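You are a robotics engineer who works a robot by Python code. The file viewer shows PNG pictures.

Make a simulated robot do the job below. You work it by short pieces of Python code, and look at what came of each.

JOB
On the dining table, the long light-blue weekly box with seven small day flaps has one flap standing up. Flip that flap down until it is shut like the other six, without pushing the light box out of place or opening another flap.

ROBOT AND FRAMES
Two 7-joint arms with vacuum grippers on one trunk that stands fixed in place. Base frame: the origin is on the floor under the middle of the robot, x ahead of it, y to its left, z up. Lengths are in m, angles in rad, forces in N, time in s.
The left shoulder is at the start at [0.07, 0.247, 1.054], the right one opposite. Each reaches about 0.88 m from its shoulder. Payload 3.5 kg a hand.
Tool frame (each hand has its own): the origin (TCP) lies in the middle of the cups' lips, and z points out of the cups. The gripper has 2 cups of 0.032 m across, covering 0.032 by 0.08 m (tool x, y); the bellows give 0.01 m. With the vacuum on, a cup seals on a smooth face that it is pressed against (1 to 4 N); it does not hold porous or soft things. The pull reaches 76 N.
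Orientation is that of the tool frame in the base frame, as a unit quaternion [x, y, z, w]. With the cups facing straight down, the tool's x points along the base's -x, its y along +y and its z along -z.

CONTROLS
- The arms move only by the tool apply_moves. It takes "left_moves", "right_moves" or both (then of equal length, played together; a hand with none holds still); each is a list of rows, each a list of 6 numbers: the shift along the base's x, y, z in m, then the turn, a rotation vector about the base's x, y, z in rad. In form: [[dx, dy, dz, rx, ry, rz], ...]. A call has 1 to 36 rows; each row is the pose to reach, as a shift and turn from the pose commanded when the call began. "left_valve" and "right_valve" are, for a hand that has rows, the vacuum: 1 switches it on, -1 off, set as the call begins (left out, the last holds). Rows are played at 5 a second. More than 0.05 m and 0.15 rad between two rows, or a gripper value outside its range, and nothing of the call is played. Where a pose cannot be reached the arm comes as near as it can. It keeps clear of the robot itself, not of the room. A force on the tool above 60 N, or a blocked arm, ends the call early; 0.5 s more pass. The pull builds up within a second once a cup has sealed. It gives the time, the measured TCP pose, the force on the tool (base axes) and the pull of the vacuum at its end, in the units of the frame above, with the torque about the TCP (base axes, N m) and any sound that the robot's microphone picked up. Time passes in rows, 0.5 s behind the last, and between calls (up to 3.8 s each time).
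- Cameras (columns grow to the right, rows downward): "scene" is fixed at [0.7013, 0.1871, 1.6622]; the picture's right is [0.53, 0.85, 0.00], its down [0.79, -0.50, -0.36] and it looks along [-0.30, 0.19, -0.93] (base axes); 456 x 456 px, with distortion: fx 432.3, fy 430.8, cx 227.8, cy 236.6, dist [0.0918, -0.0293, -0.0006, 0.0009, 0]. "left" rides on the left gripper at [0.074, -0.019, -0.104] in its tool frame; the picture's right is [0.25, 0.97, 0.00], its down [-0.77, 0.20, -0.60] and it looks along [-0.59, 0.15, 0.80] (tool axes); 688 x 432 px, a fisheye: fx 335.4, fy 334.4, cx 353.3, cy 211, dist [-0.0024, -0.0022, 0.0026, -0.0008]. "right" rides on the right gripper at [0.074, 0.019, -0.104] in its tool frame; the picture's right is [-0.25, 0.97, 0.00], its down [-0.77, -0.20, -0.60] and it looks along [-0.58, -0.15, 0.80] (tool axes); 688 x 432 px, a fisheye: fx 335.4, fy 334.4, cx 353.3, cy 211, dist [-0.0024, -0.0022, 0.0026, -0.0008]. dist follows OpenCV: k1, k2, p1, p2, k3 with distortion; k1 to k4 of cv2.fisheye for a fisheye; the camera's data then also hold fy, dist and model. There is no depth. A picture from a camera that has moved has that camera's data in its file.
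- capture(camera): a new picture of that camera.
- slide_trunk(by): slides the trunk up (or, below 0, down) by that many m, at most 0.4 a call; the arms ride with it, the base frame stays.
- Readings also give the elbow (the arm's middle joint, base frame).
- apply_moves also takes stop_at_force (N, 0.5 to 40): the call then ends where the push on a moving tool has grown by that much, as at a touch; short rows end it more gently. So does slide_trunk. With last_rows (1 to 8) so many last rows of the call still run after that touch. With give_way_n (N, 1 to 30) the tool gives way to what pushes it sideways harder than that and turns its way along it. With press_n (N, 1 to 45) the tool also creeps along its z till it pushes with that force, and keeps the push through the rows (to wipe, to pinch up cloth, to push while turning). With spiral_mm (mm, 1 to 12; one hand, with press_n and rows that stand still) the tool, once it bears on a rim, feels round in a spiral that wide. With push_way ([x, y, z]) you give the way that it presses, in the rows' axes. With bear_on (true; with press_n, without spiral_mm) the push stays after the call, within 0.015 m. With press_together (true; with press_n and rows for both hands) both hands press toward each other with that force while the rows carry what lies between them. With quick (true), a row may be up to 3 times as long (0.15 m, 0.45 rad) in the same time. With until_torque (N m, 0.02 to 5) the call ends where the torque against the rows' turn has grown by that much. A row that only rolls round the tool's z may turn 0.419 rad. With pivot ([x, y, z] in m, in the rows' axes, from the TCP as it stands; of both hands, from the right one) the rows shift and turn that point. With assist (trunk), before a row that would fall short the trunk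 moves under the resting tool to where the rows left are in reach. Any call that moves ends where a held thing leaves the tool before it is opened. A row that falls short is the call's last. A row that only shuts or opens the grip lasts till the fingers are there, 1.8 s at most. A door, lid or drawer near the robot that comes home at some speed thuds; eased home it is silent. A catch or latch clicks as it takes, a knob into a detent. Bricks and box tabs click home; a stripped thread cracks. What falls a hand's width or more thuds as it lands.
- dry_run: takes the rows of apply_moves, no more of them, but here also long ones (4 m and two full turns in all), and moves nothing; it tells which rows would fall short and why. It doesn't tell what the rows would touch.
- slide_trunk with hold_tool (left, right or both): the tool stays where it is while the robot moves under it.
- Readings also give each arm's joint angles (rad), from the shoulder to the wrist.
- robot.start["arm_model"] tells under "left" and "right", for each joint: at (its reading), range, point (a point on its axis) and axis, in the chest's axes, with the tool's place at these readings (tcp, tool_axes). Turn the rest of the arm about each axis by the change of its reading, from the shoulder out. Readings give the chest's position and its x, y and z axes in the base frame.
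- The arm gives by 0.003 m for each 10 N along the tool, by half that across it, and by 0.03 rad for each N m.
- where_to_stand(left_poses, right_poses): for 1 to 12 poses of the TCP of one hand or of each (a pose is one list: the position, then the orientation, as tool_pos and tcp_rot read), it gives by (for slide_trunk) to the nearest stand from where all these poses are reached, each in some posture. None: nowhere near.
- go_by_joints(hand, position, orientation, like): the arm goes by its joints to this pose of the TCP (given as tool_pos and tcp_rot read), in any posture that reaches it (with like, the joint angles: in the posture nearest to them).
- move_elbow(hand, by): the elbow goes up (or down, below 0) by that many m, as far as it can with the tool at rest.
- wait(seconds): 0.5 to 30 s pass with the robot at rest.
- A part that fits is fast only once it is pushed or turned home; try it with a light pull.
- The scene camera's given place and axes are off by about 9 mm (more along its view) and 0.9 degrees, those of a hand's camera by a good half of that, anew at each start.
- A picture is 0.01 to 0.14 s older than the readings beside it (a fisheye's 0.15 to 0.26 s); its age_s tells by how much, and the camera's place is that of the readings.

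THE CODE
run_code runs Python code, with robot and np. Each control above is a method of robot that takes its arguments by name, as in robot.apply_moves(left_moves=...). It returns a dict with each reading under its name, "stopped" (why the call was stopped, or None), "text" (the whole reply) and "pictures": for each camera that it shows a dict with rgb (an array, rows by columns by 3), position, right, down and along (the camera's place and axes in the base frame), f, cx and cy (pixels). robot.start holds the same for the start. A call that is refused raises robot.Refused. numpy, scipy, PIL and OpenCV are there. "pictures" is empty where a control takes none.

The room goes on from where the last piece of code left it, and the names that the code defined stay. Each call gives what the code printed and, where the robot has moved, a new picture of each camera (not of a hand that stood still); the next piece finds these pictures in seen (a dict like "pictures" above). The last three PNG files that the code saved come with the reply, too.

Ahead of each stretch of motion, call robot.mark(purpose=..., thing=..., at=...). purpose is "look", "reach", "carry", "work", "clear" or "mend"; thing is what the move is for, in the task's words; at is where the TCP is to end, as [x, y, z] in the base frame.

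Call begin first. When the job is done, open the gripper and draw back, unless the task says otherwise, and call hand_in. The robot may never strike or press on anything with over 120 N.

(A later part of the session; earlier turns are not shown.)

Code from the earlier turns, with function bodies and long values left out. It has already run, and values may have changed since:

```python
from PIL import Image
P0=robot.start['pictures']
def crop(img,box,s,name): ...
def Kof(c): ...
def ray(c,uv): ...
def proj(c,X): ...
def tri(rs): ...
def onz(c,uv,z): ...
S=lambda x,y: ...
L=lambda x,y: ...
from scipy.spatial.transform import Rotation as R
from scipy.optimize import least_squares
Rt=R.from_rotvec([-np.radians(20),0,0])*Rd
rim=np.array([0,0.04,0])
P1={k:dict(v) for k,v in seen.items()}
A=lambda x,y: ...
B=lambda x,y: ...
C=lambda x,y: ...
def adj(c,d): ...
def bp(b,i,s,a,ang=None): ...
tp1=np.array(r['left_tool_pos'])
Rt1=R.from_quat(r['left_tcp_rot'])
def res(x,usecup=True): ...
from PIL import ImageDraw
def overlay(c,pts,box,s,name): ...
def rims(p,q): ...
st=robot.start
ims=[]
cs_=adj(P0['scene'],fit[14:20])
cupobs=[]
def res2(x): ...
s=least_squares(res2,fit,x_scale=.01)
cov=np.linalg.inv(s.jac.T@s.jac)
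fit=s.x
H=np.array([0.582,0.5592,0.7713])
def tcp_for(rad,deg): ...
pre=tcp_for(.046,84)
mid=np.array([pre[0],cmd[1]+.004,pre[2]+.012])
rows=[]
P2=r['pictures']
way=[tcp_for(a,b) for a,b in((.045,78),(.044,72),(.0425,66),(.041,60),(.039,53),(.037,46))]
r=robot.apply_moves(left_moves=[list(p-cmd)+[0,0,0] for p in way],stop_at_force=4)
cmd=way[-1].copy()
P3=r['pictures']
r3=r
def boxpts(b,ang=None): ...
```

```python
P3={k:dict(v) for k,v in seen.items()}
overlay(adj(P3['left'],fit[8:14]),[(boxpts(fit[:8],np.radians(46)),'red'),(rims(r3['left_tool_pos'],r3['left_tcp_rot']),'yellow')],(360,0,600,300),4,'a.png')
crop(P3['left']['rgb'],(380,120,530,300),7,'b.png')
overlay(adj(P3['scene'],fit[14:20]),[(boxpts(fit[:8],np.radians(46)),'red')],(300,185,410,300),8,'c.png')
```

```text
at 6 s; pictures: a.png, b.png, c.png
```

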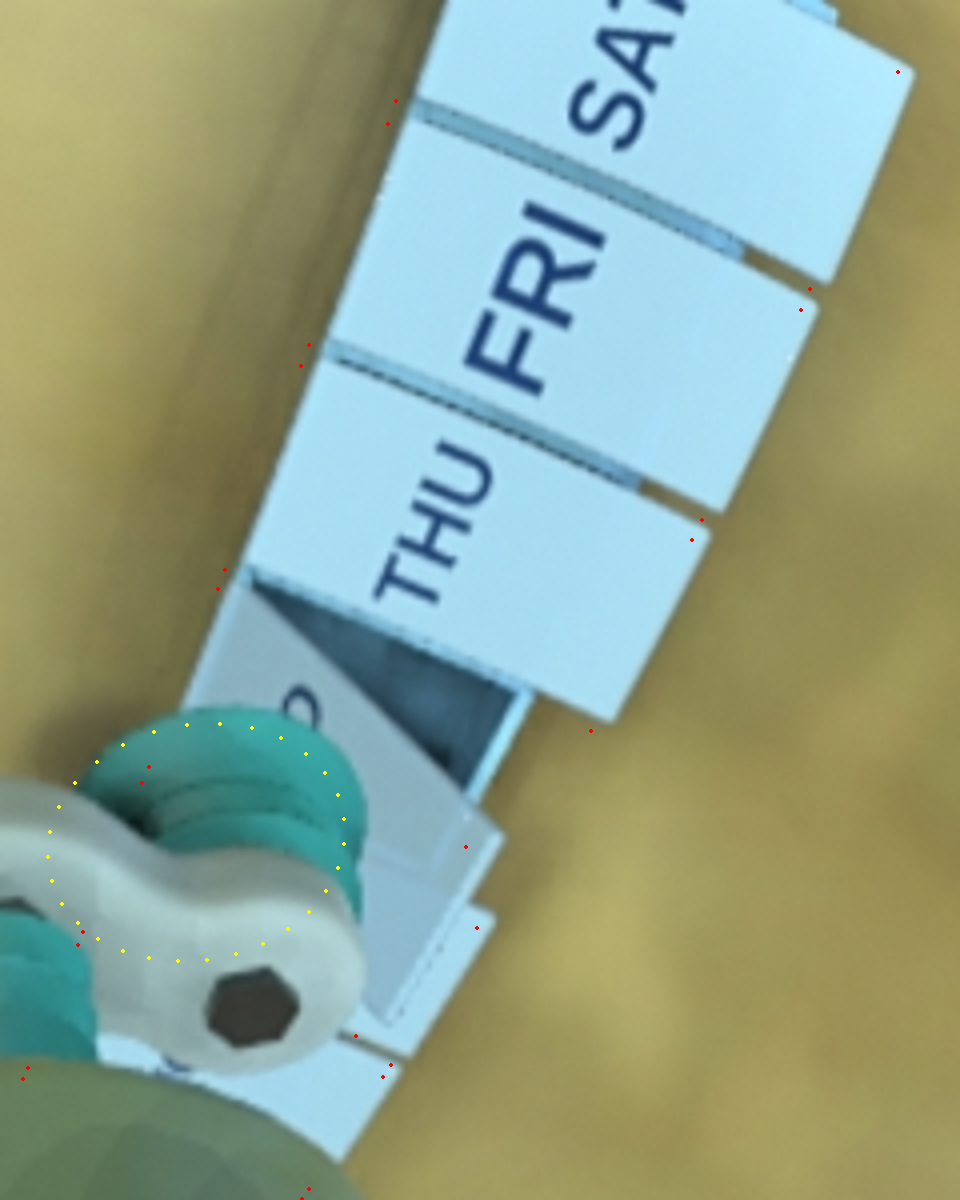

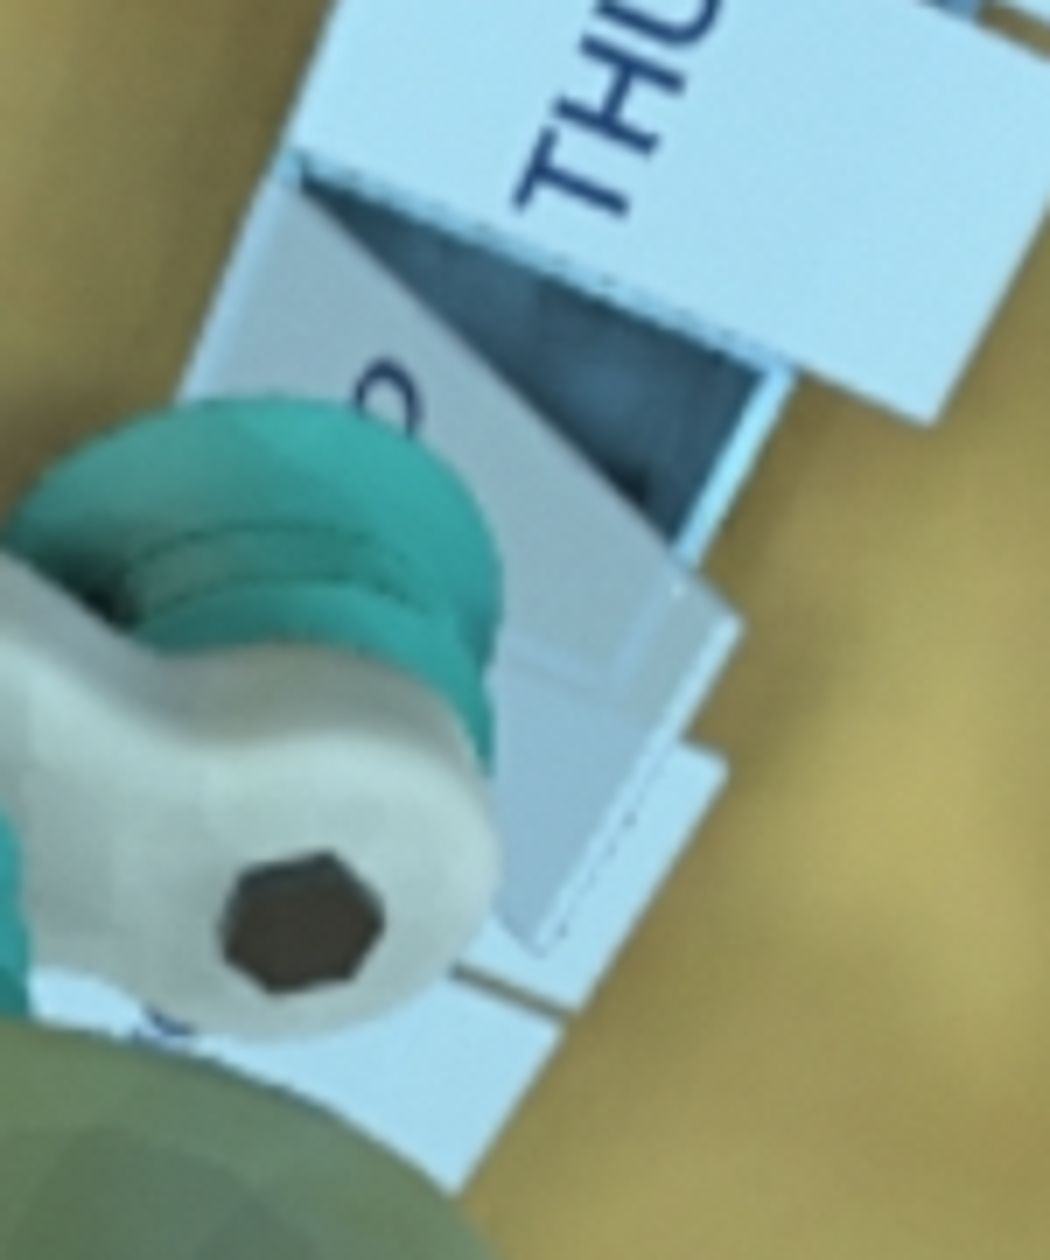

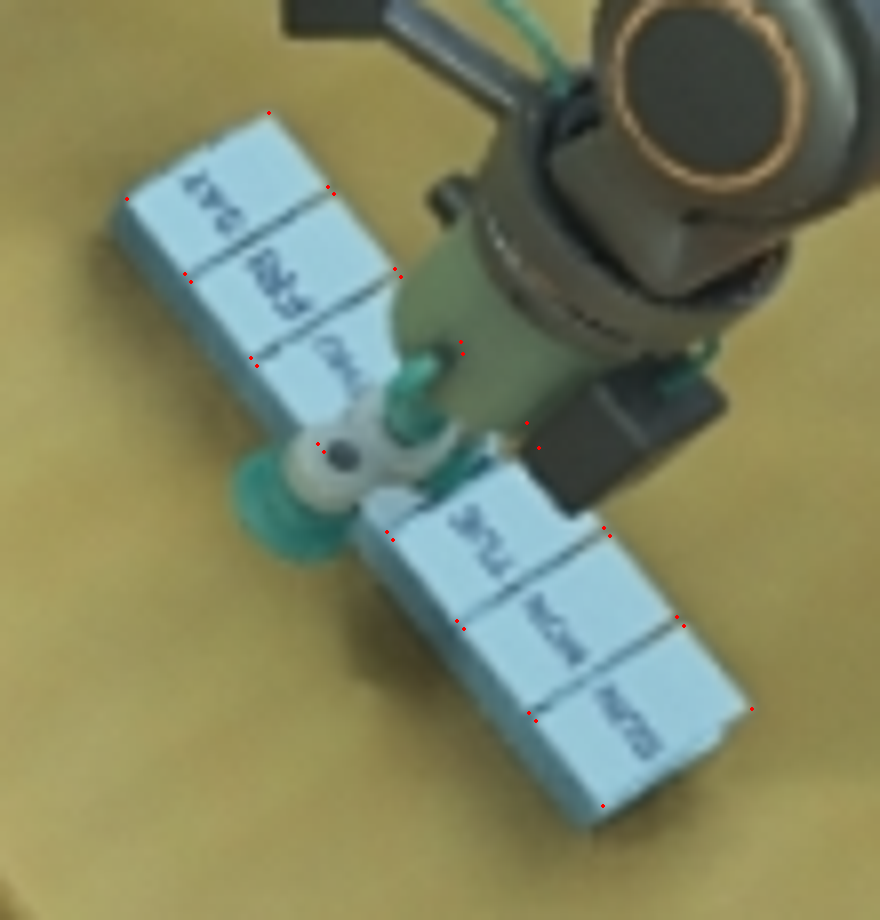

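```python
def rel(c,rr):
    Rr=R.from_quat(rr['left_tcp_rot']); M=np.stack([c['right'],c['down'],c['along']],1)
    return Rr.inv().apply(np.array(c['position'])-rr['left_tool_pos']).round(4),(Rr.inv()*R.from_matrix(M)).as_rotvec().round(4)
print(rel(P0['left'],st)); print(rel(P3['left'],r3))
print(Rt1.inv().apply(np.array(P1['left']['position'])-tp1).round(4),(Rt1.inv()*R.from_matrix(np.stack([P1['left'][k] for k in('right','down','along')],1))).as_rotvec().round(4))
print(P3['left']['position'],r3['left_tool_pos'],r3['left_tcp_rot'],r3['pictures'].keys())
D=lambda x,y:(360+x/4-.5,y/4-.5)
E=lambda x,y:(380+x/7-.5,120+y/7-.5)
o3=[(0,-1,1,D(916,72)),(0,1,1,D(830,286)),(1,-1,1,D(820,306)),(1,1,1,D(722,515)),(2,-1,1,D(712,533)),(2,1,1,E(932,430)),(0,1,0,D(414,96)),(1,-1,0,D(407,119)),(1,1,0,D(328,338)),(2,-1,0,D(320,359)),(2,1,0,E(287,142)),(4,-1,1,E(730,768)),(4,1,1,E(577,1015)),(5,-1,1,E(565,1030)),(5,1,1,E(455,1198)),(3,-1,1,E(735,620)),(3,1,1,E(537,955))]
def camfit(c,obs,ang0):
    def f(x):
        return (proj(adj(c,x[:6]),np.array([bp(fit[:8],*q[:3],x[6]) for q in obs]))-np.array([q[3] for q in obs])).ravel()
    s=least_squares(f,np.r_[np.zeros(6),ang0],x_scale=.01); return adj(c,s.x[:6]),s
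c3,s3=camfit(adj(P3['left'],fit[8:14]),o3,.8)
print(s3.x.round(4),np.degrees(s3.x[6]),np.abs(s3.fun).max())
c1=adj(P1['left'],fit[8:14]); M1=np.stack([c1[k] for k in('right','down','along')],1)
def tool_from_cam(c,X):
    M=np.stack([c[k] for k in('right','down','along')],1)
    return c['position']+M@np.linalg.solve(M1,tp1+Rt1.apply(X)-c1['position'])
print('rim rel hinge',(tool_from_cam(c3,rim)-fit[:3]).round(4),'by readings',(np.array(r3['left_tool_pos'])+Rt.apply(rim)-fit[:3]).round(4))
```

```text
(array([ 0.0746, -0.019 , -0.1039]), array([-0.5529, -0.4261,  1.2638]))
(array([ 0.0752, -0.0183, -0.104 ]), array([-0.5507, -0.4253,  1.2627]))
[ 0.0734 -0.0192 -0.105 ] [-0.5508 -0.4282  1.2651]
[0.5078 0.5646 0.9161] [0.5832, 0.5464, 0.8122] [0.0, 0.985, -0.173, 0.001] dict_keys([])
[ 0.0023 -0.0013 -0.0023 -0.0166 -0.0322 -0.0045  0.7485] 42.8837726499214 2.5004145056081484
rim rel hinge [-0.0002  0.0239  0.0277] by readings [0.0013 0.0247 0.027 ]
at 6 s; pictures: none, as the robot has not moved
```

```python
way=[tcp_for(a,b) for a,b in((.0355,37),(.034,28),(.033,19),(.0325,11),(.032,5),(.032,1))]
for k in range(1,7): way.append(way[5]+np.array([0,-.0003,-.0015])*k)
robot.mark(purpose='work',thing='the standing flap of the weekly box',at=[float(v) for v in way[7]])
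r=robot.apply_moves(left_moves=[list(p-cmd)+[0,0,0] for p in way],stop_at_force=5)
print(r['text'],r['stopped'],way[-1]); r4=r
print((np.array(r['left_tool_pos'])+Rt.apply(rim)-fit[:3]).round(4))
```

```text
time_s: 8.9
left_tool_pos: [0.5805, 0.5508, 0.7774]
left_tcp_rot: [0.0, 0.985, -0.173, 0.001]
left_contact_force: [1.1, -0.1, 2.2]
left_torque: [0.07, 0.04, 0.03]
left_pull: 0.0
left_joint angles: [1.876, 0.658, -0.271, 0.841, -0.778, -1.077, -0.033]
left_elbow: [0.3445, 0.4713, 1.1075]
right_tool_pos: [0.4589, 0.0105, 0.9987]
right_tcp_rot: [0.001, 1.0, 0.0, 0.0]
right_contact_force: [0.6, 0.0, 0.1]
right_torque: [0.0, -0.02, 0.0]
right_pull: 0.2
right_joint angles: [2.676, -0.124, 0.73, 1.763, 0.365, -0.915, 0.419]
right_elbow: [0.2492, -0.1847, 1.3565]
left joints allow a turn about the tool's z of: [3.491, -4.712]
trunk travel left (down, up): [-0.55, 0.29]
chest position: [0.0002, 0.0002, 1.0545]
chest axes: [[1.0, 0.0, 0.0], [0.0, 1.0, 0.0], [0.0, 0.0, 1.0]]
heard: thud None [0.582      0.55180742 0.77653928]
[-0.0014  0.0291 -0.0078]
at 9 s; pictures: scene, left
```

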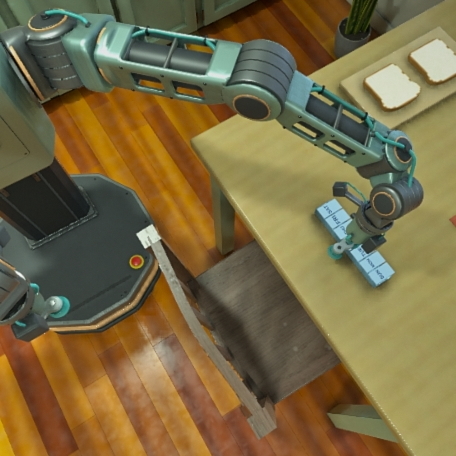

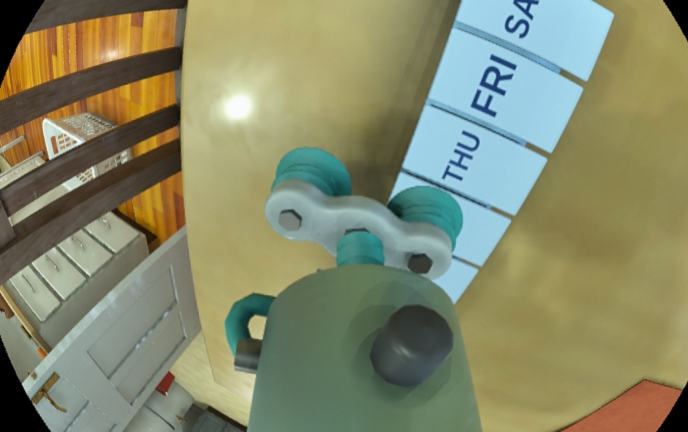

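```python
P4={k:dict(v) for k,v in seen.items()}
crop(P4['left']['rgb'],(380,0,630,320),4,'a.png')
crop(P4['left']['rgb'],(430,130,560,300),7,'b.png')
overlay(adj(P4['scene'],fit[14:20]),[(boxpts(fit[:8],0),'red')],(300,185,410,300),8,'c.png')
```

```text
at 9 s; pictures: a.png, b.png, c.png
```

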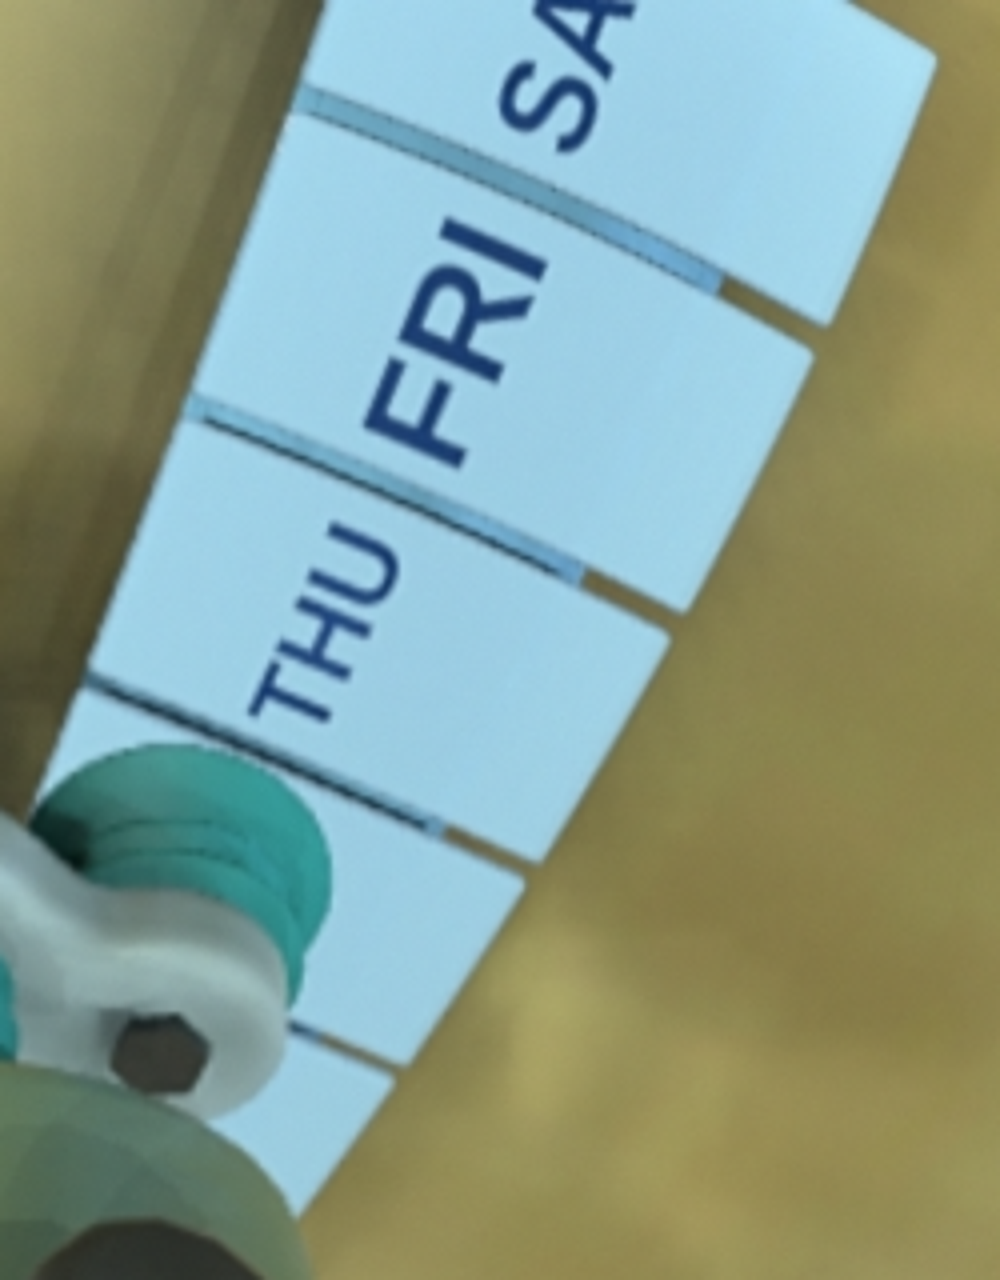

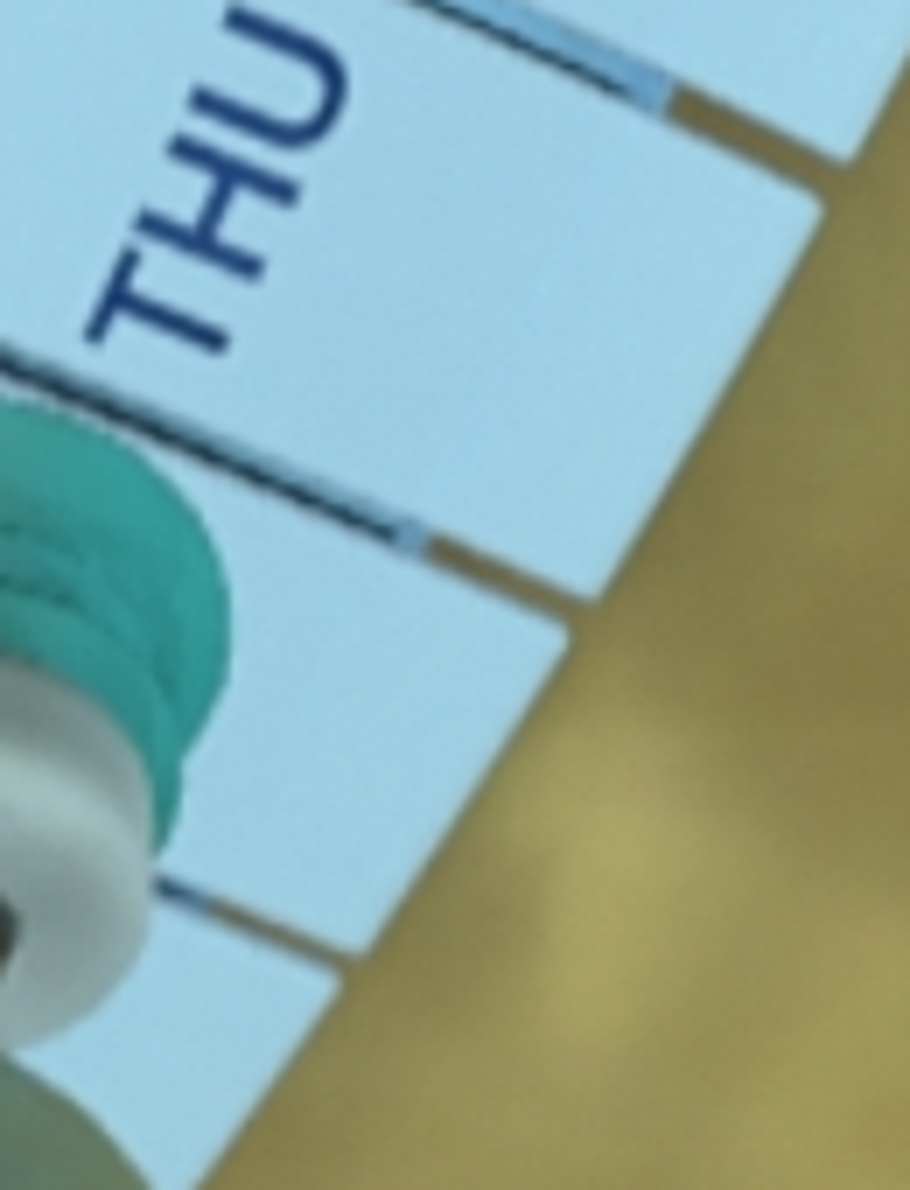

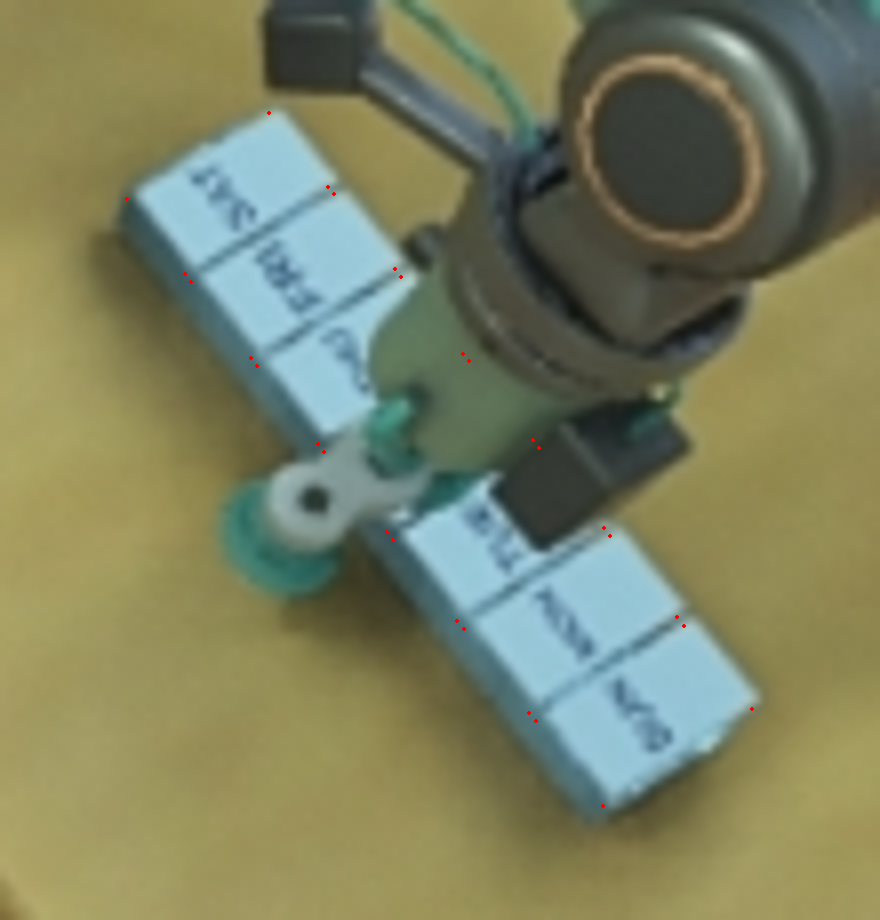

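```python
F=lambda x,y:(380+x/4-.5,y/4-.5)
G=lambda x,y:(430+x/7-.5,130+y/7-.5)
o4=[(0,-1,1,F(938,57)),(0,1,1,F(828,328)),(1,-1,1,F(816,353)),(1,1,1,G(850,170)),(2,-1,1,G(828,205)),(2,1,1,G(594,607)),(3,-1,1,G(574,634)),(3,1,1,G(360,961)),(4,-1,1,G(345,980)),(0,1,0,F(303,80)),(1,-1,0,F(291,110)),(1,1,0,F(193,390)),(2,-1,0,F(182,416)),(2,1,0,F(89,667)),(3,-1,0,F(80,687))]
c4,s4=camfit(adj(P4['left'],fit[8:14]),o4,0.)
print(np.degrees(s4.x[6]),s4.fun.round(1))
```

```text
-0.03671944016661024 [ 0.7 -1.4 -0.  -0.6 -0.1 -0.1 -0.5 -0.7 -0.7  0.4 -0.5 -0.5 -0.8  0.7
 -0.4 -0.6 -1.   0.7  0.1  0.1  0.6 -0.2  0.2  0.4  0.6  0.6  0.8  0.1
  0.9  0.8]
at 9 s; pictures: none, as the robot has not moved
```

```python
cmd=way[-1].copy()
offs=[(0,.0004,.002),(0,.001,.005),(0,.0016,.009),(0,.0015,.016),(-.002,-.001,.030),(-.007,-.007,.052),(-.016,-.016,.078),(-.026,-.026,.102),(-.033,-.033,.118),(-.035,-.035,.124)]
robot.mark(purpose='clear',thing='the weekly box',at=[float(v) for v in cmd+offs[-1]])
r=robot.apply_moves(left_moves=[list(o)+[0,0,0] for o in offs],left_valve=-1)
print(r['text'])
```

```text
time_s: 11.3
left_tool_pos: [0.5477, 0.5168, 0.9006]
left_tcp_rot: [0.0, 0.985, -0.173, 0.002]
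left_contact_force: [-0.9, -0.3, 0.0]
left_torque: [0.0, -0.01, -0.04]
left_pull: 0.1
left_joint angles: [2.274, 0.494, -0.576, 1.213, -0.908, -1.033, 0.037]
left_elbow: [0.3192, 0.4311, 1.2361]
right_tool_pos: [0.4592, 0.0107, 0.9985]
right_tcp_rot: [0.0, 1.0, 0.0, 0.0]
right_contact_force: [0.1, -0.6, -0.1]
right_torque: [-0.03, 0.01, -0.02]
right_pull: 0.0
right_joint angles: [2.676, -0.124, 0.73, 1.763, 0.365, -0.915, 0.419]
right_elbow: [0.2492, -0.1847, 1.3565]
left joints allow a turn about the tool's z of: [3.316, -4.538]
trunk travel left (down, up): [-0.55, 0.29]
chest position: [0.0005, 0.0004, 1.0544]
chest axes: [[1.0, 0.0, -0.0003], [0.0, 1.0, -0.0002], [0.0003, 0.0002, 1.0]]
at 11 s; pictures: scene, left
```

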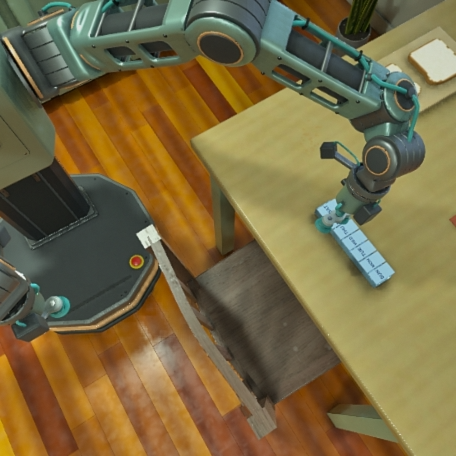

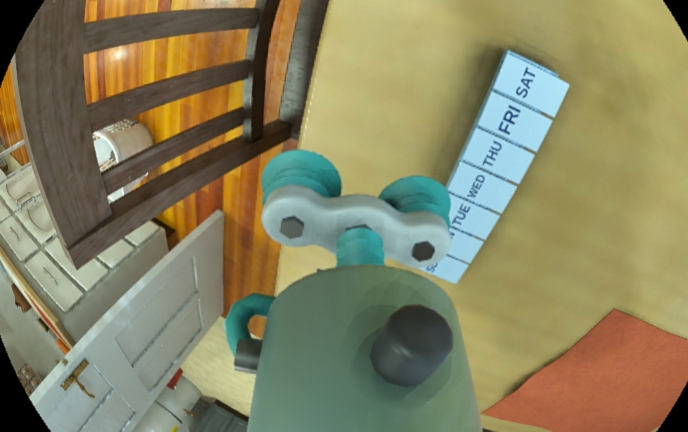

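```python
a=robot.capture(camera='left')['pictures']['left']; b=robot.capture(camera='scene')['pictures']['scene']
crop(a['rgb'],(410,35,590,295),5,'a.png')
overlay(adj(b,fit[14:20]),[(boxpts(fit[:8],0),'red')],(300,185,410,300),8,'c.png')
```

```text
at 11 s; pictures: a.png, c.png
```

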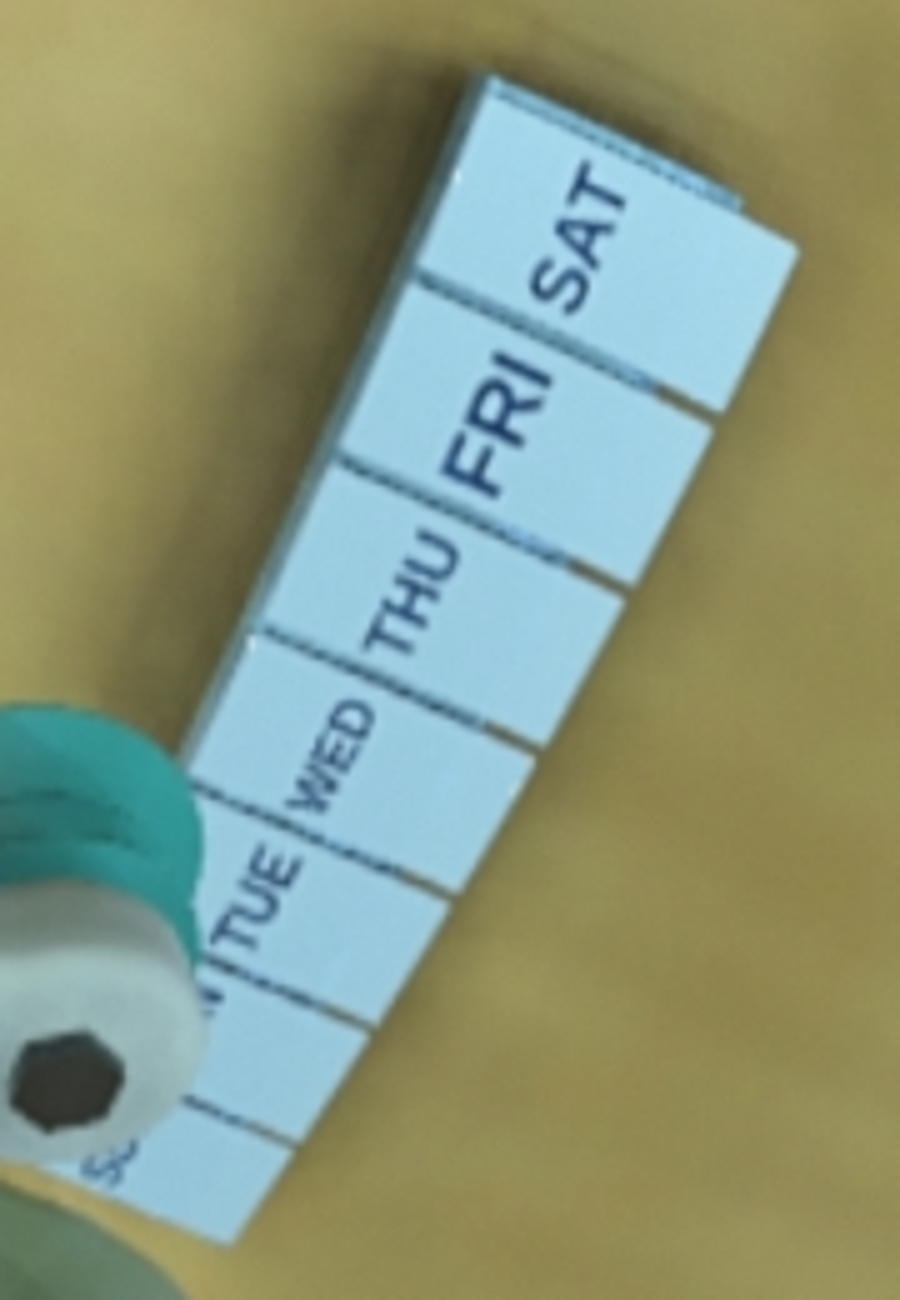

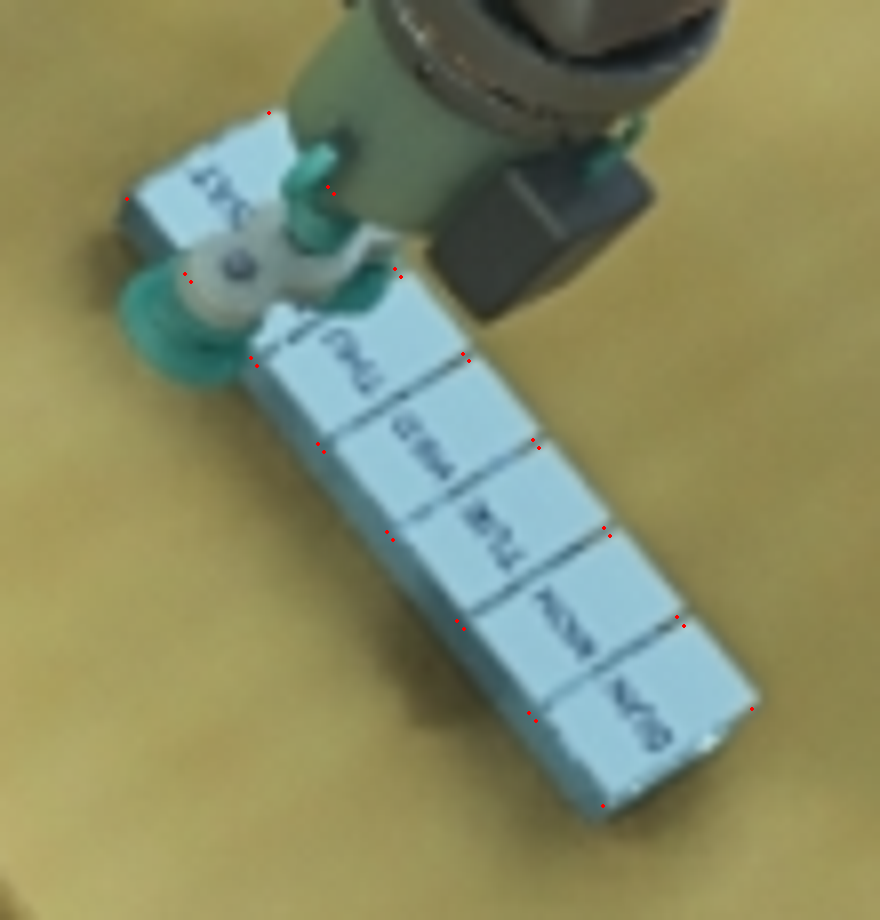

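Request:
hand_in()

```text
Handed in.
```

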